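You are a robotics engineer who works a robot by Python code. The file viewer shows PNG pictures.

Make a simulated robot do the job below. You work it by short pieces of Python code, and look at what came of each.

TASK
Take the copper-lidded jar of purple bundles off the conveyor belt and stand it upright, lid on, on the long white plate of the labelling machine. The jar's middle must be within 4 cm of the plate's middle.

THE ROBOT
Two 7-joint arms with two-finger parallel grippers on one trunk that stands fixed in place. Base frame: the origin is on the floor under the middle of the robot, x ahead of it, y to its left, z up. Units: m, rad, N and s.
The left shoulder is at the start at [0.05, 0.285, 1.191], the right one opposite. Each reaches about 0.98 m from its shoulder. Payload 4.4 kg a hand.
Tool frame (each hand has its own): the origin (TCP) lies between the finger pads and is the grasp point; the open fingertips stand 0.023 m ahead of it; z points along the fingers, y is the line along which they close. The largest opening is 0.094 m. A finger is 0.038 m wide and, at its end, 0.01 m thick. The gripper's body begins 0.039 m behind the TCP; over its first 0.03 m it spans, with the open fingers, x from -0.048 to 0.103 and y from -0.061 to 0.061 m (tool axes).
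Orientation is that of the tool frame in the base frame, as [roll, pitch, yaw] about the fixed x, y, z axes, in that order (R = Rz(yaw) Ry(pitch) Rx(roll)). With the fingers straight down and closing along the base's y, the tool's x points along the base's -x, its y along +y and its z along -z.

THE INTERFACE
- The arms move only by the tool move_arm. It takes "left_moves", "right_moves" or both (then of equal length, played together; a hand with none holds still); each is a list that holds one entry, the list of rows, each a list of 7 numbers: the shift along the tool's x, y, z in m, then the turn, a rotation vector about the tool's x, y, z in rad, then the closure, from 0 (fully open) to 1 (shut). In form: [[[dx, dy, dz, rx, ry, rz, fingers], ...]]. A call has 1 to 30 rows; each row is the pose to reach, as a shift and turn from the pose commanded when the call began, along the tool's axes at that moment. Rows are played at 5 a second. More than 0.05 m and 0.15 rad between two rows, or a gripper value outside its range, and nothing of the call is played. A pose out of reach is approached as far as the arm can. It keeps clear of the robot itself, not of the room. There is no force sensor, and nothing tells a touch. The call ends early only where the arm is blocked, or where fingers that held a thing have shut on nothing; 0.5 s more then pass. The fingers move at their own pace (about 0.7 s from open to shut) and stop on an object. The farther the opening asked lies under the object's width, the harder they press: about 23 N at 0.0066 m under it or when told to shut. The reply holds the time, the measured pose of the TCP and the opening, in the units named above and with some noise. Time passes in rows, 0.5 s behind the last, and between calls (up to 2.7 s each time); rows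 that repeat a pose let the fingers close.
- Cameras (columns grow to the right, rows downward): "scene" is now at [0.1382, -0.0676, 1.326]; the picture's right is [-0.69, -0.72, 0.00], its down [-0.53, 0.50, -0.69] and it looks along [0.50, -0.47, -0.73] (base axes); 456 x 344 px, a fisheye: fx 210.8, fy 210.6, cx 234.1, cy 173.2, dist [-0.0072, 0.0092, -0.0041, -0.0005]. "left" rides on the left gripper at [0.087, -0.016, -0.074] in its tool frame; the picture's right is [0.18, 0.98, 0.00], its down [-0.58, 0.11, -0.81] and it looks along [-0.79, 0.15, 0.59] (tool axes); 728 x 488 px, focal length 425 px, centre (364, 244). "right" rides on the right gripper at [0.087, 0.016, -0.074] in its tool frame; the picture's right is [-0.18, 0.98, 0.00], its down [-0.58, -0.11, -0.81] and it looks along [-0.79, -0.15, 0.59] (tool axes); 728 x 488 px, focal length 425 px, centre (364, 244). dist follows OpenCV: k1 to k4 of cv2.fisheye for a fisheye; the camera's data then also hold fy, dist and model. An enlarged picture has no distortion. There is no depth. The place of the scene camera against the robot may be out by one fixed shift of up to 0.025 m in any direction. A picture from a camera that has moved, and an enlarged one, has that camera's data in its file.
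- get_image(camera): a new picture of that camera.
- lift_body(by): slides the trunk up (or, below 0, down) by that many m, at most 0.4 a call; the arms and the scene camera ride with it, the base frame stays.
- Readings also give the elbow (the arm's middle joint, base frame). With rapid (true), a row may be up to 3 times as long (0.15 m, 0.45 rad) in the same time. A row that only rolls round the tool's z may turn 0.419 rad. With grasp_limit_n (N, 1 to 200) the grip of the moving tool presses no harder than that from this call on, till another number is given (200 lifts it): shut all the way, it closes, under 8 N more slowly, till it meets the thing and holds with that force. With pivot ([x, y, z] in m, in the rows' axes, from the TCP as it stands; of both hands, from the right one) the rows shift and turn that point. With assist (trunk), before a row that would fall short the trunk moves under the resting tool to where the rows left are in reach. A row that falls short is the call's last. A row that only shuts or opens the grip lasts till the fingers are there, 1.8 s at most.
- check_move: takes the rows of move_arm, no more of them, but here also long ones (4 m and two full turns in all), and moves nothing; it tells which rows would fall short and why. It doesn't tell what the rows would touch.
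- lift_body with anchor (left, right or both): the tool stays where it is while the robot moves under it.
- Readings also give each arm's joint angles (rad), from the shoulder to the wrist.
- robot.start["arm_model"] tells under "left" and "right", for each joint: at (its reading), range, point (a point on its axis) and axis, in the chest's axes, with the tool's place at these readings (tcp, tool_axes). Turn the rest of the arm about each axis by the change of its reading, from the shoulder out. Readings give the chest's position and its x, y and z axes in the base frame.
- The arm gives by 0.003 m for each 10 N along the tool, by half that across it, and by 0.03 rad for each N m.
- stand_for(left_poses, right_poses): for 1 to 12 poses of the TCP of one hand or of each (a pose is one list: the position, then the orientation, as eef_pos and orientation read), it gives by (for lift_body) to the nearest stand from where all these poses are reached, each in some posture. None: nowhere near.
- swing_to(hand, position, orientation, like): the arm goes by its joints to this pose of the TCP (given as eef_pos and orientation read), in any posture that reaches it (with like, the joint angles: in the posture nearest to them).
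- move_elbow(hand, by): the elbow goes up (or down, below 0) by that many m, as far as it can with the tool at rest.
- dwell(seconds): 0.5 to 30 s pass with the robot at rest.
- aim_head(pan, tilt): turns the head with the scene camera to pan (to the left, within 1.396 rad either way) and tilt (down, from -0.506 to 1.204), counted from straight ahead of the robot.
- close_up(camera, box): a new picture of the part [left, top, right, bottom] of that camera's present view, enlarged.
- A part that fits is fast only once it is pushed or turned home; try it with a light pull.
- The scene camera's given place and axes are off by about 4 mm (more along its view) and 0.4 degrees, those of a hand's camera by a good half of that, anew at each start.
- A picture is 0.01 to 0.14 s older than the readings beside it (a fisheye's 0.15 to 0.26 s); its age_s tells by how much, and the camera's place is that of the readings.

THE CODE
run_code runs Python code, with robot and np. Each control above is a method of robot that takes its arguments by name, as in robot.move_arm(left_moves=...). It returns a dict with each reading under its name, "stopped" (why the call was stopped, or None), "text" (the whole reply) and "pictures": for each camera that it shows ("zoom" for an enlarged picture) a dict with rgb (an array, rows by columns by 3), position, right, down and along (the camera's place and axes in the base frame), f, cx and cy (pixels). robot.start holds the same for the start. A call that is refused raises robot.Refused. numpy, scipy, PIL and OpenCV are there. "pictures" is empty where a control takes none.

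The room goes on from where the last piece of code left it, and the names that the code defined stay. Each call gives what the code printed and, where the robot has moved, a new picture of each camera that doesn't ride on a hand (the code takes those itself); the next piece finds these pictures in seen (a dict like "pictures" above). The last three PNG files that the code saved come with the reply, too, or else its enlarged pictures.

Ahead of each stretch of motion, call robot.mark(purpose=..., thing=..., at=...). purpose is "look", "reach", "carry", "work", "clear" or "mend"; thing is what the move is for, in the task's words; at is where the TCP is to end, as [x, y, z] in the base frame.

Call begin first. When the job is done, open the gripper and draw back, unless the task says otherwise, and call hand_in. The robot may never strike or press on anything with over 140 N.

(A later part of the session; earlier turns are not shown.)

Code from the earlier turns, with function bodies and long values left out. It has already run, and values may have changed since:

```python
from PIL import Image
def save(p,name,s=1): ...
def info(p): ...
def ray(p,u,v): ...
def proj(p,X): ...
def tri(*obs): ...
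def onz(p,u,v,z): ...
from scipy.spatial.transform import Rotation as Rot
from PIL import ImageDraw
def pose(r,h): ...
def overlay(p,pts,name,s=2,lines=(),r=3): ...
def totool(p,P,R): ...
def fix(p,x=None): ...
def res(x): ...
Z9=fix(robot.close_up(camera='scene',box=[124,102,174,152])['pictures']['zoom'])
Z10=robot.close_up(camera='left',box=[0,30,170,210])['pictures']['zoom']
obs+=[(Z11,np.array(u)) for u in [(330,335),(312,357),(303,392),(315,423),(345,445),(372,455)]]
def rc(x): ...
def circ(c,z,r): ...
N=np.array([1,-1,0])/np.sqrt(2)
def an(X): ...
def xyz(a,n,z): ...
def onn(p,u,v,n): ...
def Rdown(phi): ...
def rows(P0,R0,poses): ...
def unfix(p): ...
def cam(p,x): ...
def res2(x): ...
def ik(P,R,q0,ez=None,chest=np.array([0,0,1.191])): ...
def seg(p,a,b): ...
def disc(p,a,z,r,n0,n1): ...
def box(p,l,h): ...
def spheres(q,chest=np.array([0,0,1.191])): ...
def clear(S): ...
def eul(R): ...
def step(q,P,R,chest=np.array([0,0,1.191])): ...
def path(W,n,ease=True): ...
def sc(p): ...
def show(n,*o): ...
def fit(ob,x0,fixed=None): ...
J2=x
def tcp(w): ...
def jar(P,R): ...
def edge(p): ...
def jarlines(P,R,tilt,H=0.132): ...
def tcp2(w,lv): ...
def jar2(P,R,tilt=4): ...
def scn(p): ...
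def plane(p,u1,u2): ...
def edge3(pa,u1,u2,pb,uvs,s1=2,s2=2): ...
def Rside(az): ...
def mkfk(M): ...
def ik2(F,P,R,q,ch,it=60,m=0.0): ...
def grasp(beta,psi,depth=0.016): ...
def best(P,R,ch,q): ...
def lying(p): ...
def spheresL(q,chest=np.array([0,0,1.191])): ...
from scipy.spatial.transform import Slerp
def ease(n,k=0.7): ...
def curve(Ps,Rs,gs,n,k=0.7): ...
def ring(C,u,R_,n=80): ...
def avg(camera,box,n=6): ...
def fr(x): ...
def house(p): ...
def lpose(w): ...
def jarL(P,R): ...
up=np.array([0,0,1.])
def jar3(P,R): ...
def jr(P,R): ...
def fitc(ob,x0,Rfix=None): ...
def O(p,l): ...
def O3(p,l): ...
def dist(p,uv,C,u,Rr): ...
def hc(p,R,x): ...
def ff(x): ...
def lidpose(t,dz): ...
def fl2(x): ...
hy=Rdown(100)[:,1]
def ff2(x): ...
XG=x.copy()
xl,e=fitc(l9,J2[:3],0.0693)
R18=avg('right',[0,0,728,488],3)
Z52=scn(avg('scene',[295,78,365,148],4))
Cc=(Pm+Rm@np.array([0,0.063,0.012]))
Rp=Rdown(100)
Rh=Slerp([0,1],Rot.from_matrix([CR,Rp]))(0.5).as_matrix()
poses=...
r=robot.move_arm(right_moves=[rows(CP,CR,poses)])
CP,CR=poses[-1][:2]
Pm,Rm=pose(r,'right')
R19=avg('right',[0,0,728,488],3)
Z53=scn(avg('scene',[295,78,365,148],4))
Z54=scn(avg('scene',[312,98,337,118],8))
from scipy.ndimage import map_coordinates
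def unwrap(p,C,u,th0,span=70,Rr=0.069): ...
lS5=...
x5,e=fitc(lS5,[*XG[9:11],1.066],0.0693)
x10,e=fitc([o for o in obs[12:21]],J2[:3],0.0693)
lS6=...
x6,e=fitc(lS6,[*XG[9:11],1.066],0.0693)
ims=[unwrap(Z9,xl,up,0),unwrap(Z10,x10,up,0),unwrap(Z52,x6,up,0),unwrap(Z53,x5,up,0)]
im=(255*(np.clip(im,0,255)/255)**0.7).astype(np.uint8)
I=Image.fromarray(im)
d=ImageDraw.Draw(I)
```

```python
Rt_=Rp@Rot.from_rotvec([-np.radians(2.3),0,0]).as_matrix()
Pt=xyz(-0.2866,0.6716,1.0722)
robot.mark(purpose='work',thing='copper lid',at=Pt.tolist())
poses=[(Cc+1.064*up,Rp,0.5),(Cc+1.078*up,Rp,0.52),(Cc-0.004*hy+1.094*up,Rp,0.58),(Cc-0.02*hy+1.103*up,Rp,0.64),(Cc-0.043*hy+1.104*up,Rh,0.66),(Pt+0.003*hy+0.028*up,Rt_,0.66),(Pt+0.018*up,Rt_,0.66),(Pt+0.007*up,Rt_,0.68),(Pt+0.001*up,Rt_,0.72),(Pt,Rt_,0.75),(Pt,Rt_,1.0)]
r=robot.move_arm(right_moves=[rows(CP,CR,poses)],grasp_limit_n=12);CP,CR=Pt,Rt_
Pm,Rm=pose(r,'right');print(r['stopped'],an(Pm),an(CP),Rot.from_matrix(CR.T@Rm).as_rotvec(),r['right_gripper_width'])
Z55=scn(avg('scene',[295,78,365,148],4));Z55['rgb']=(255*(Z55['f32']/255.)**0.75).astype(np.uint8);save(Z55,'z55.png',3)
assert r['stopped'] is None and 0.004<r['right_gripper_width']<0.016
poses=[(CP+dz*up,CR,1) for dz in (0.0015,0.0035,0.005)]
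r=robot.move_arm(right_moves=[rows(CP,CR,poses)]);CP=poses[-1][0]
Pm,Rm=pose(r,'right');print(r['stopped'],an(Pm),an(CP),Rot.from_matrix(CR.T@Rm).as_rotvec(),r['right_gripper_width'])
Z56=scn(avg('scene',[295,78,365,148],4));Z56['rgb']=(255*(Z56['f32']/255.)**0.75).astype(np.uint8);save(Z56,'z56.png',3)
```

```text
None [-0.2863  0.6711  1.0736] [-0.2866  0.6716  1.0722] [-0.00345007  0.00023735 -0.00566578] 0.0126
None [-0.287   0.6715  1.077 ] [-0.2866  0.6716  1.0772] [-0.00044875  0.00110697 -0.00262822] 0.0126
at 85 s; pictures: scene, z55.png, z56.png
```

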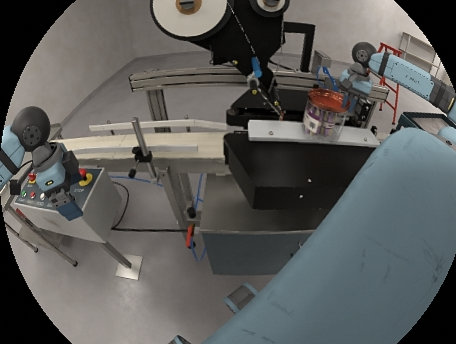

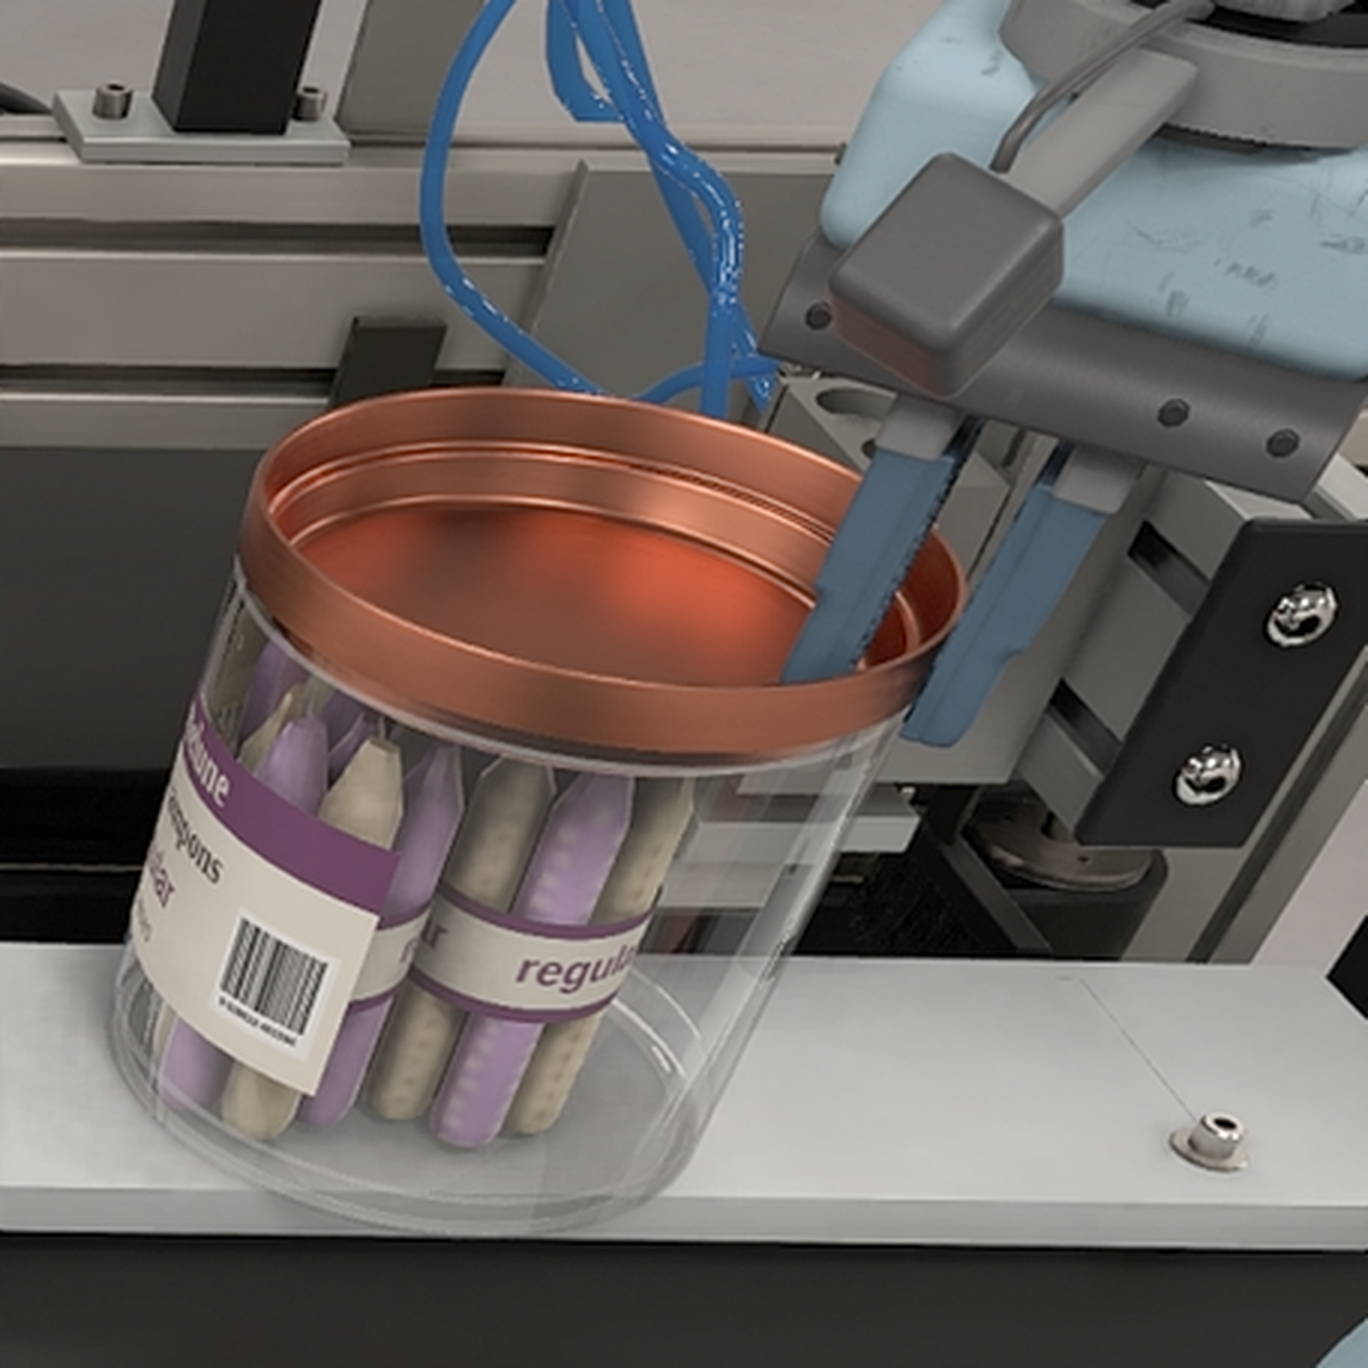

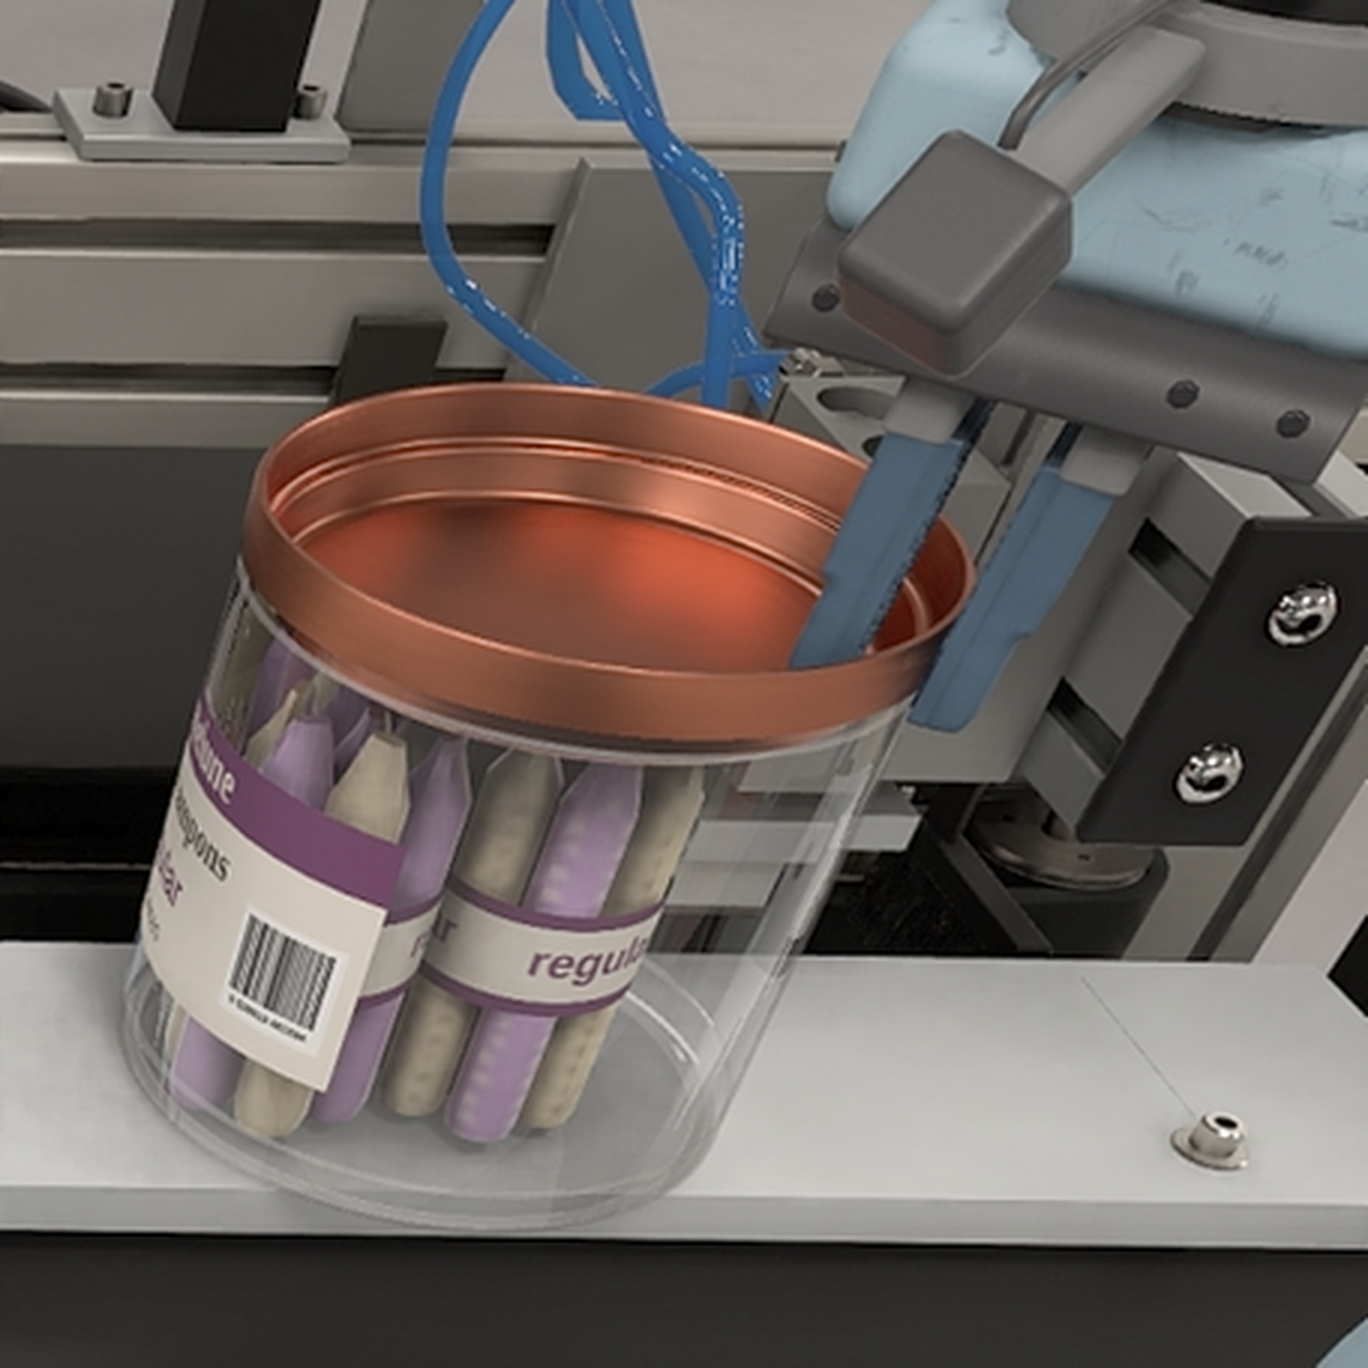

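```python
Pe=xyz(-0.30,0.58,1.20)
poses=[(Pt+0.003*up,CR,1),(Pt+0.001*up,CR,1),(Pt,CR,1)]
r=robot.move_arm(right_moves=[rows(CP,CR,poses)]);CP=Pt
robot.mark(purpose='clear',thing='copper-lidded jar of purple bundles',at=Pe.tolist())
poses=[(Pt,CR,0.68)]+curve([Pt,Pt+0.04*up,Pt+0.08*up-0.02*N,Pe],[CR,CR,Rp,Rp],[0.68,0.64,0.3,0],11,0.9)
ck=robot.check_move(right_moves=[rows(CP,CR,poses)])['text'];print(ck);assert ck=='every row is in reach'
r=robot.move_arm(right_moves=[rows(CP,CR,poses)],grasp_limit_n=200);CP,CR=poses[-1][:2];print(r['text'])
Z57=scn(avg('scene',[295,78,365,148],6));Z57['rgb']=(255*(Z57['f32']/255.)**0.75).astype(np.uint8);save(Z57,'z57.png',3)
Z58=scn(avg('scene',[240,60,390,170],3));overlay(Z58,[xyz(-0.236,0.714,0.934)],'z58.png',2,[ring(xyz(-0.236,0.714,0.934),up,0.066)])
S2=scn(robot.get_image(camera='scene')['pictures']['scene']);save(S2,'s2.png',3)
```

```text
every row is in reach
time_s: 88.4
left_eef_pos: [0.5167, 0.0492, 1.0492]
left_orientation: [3.14, 0.003, 1.309]
left_gripper_width: 0.0942
left_joint angles: [1.517, 0.426, -1.459, 1.859, 1.548, -1.669, -0.405]
left_elbow: [0.4416, 0.4421, 1.1704]
right_eef_pos: [0.1964, -0.6233, 1.2008]
right_orientation: [3.137, 0.005, 1.748]
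right_gripper_width: 0.0926
right_joint angles: [1.26, 2.283, -0.939, 2.206, -1.175, 1.749, -1.723]
right_elbow: [-0.1946, -0.6135, 1.2838]
right joints allow a turn about the tool's z of: [4.887, -1.222]
trunk travel left (down, up): [-0.27, 0.294]
chest position: [-0.0007, 0.0005, 1.1903]
chest axes: [[1.0, 0.0, 0.0], [0.0, 1.0, -0.0001], [0.0, 0.0001, 1.0]]
head pan, tilt: [-0.763, 0.815]
at 88 s; pictures: scene, z57.png, z58.png, s2.png
```

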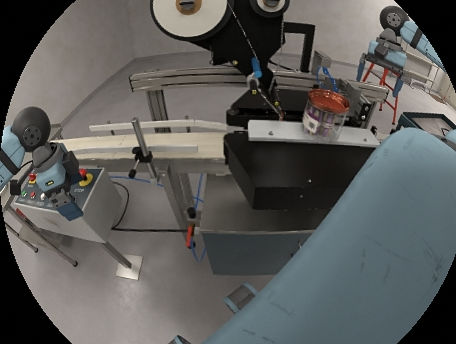

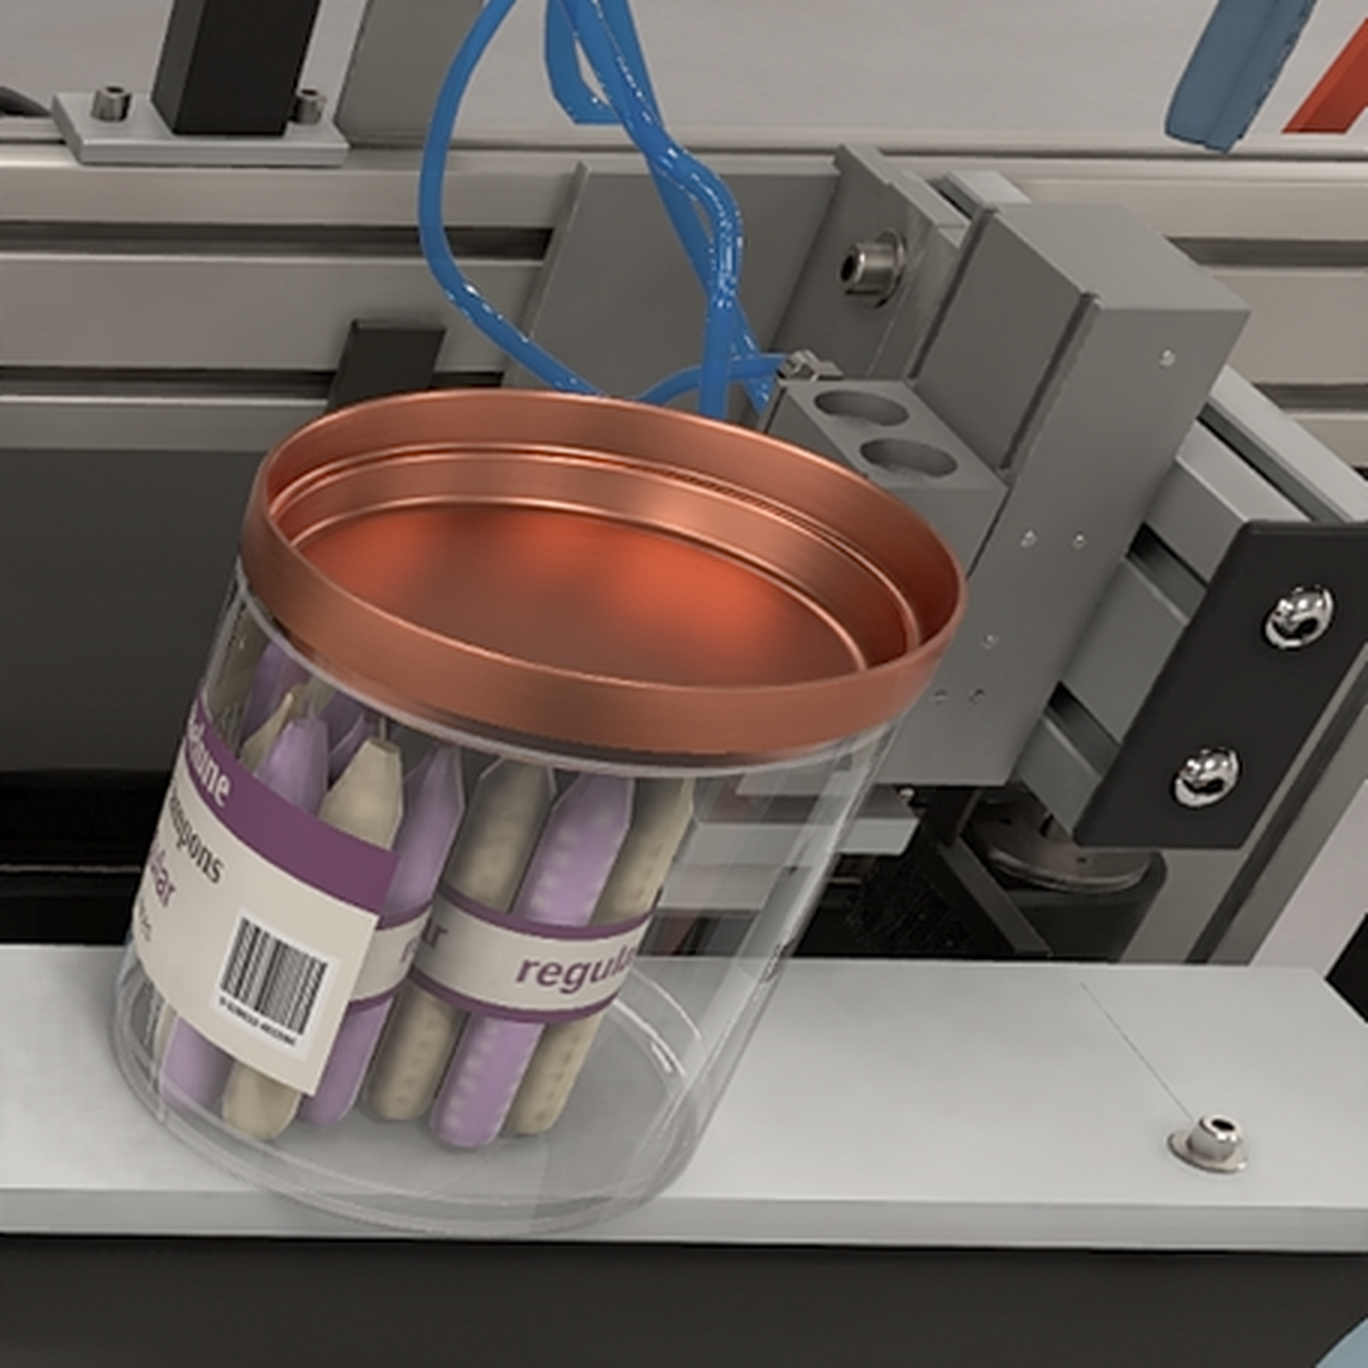

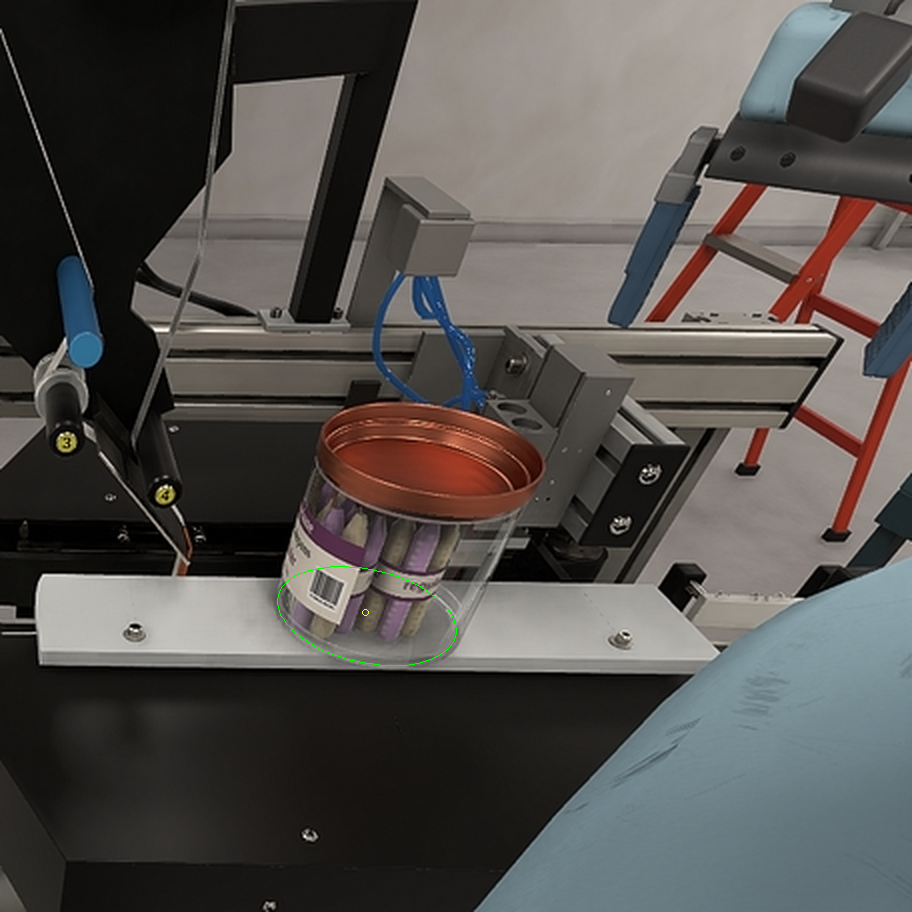

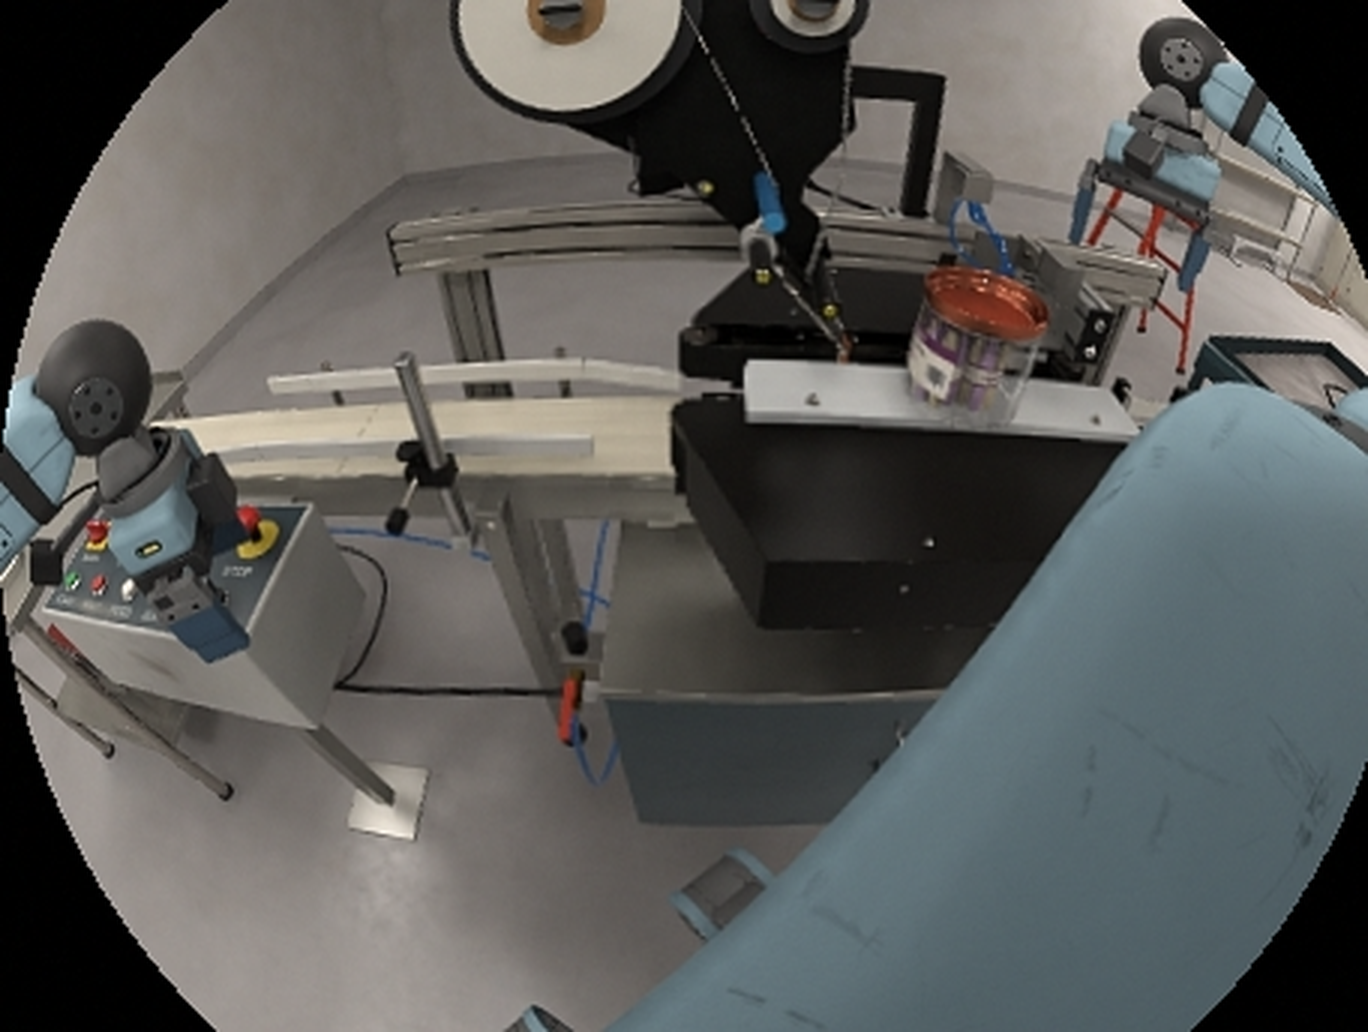

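Request:
hand_in()

```text
Handed in.
```

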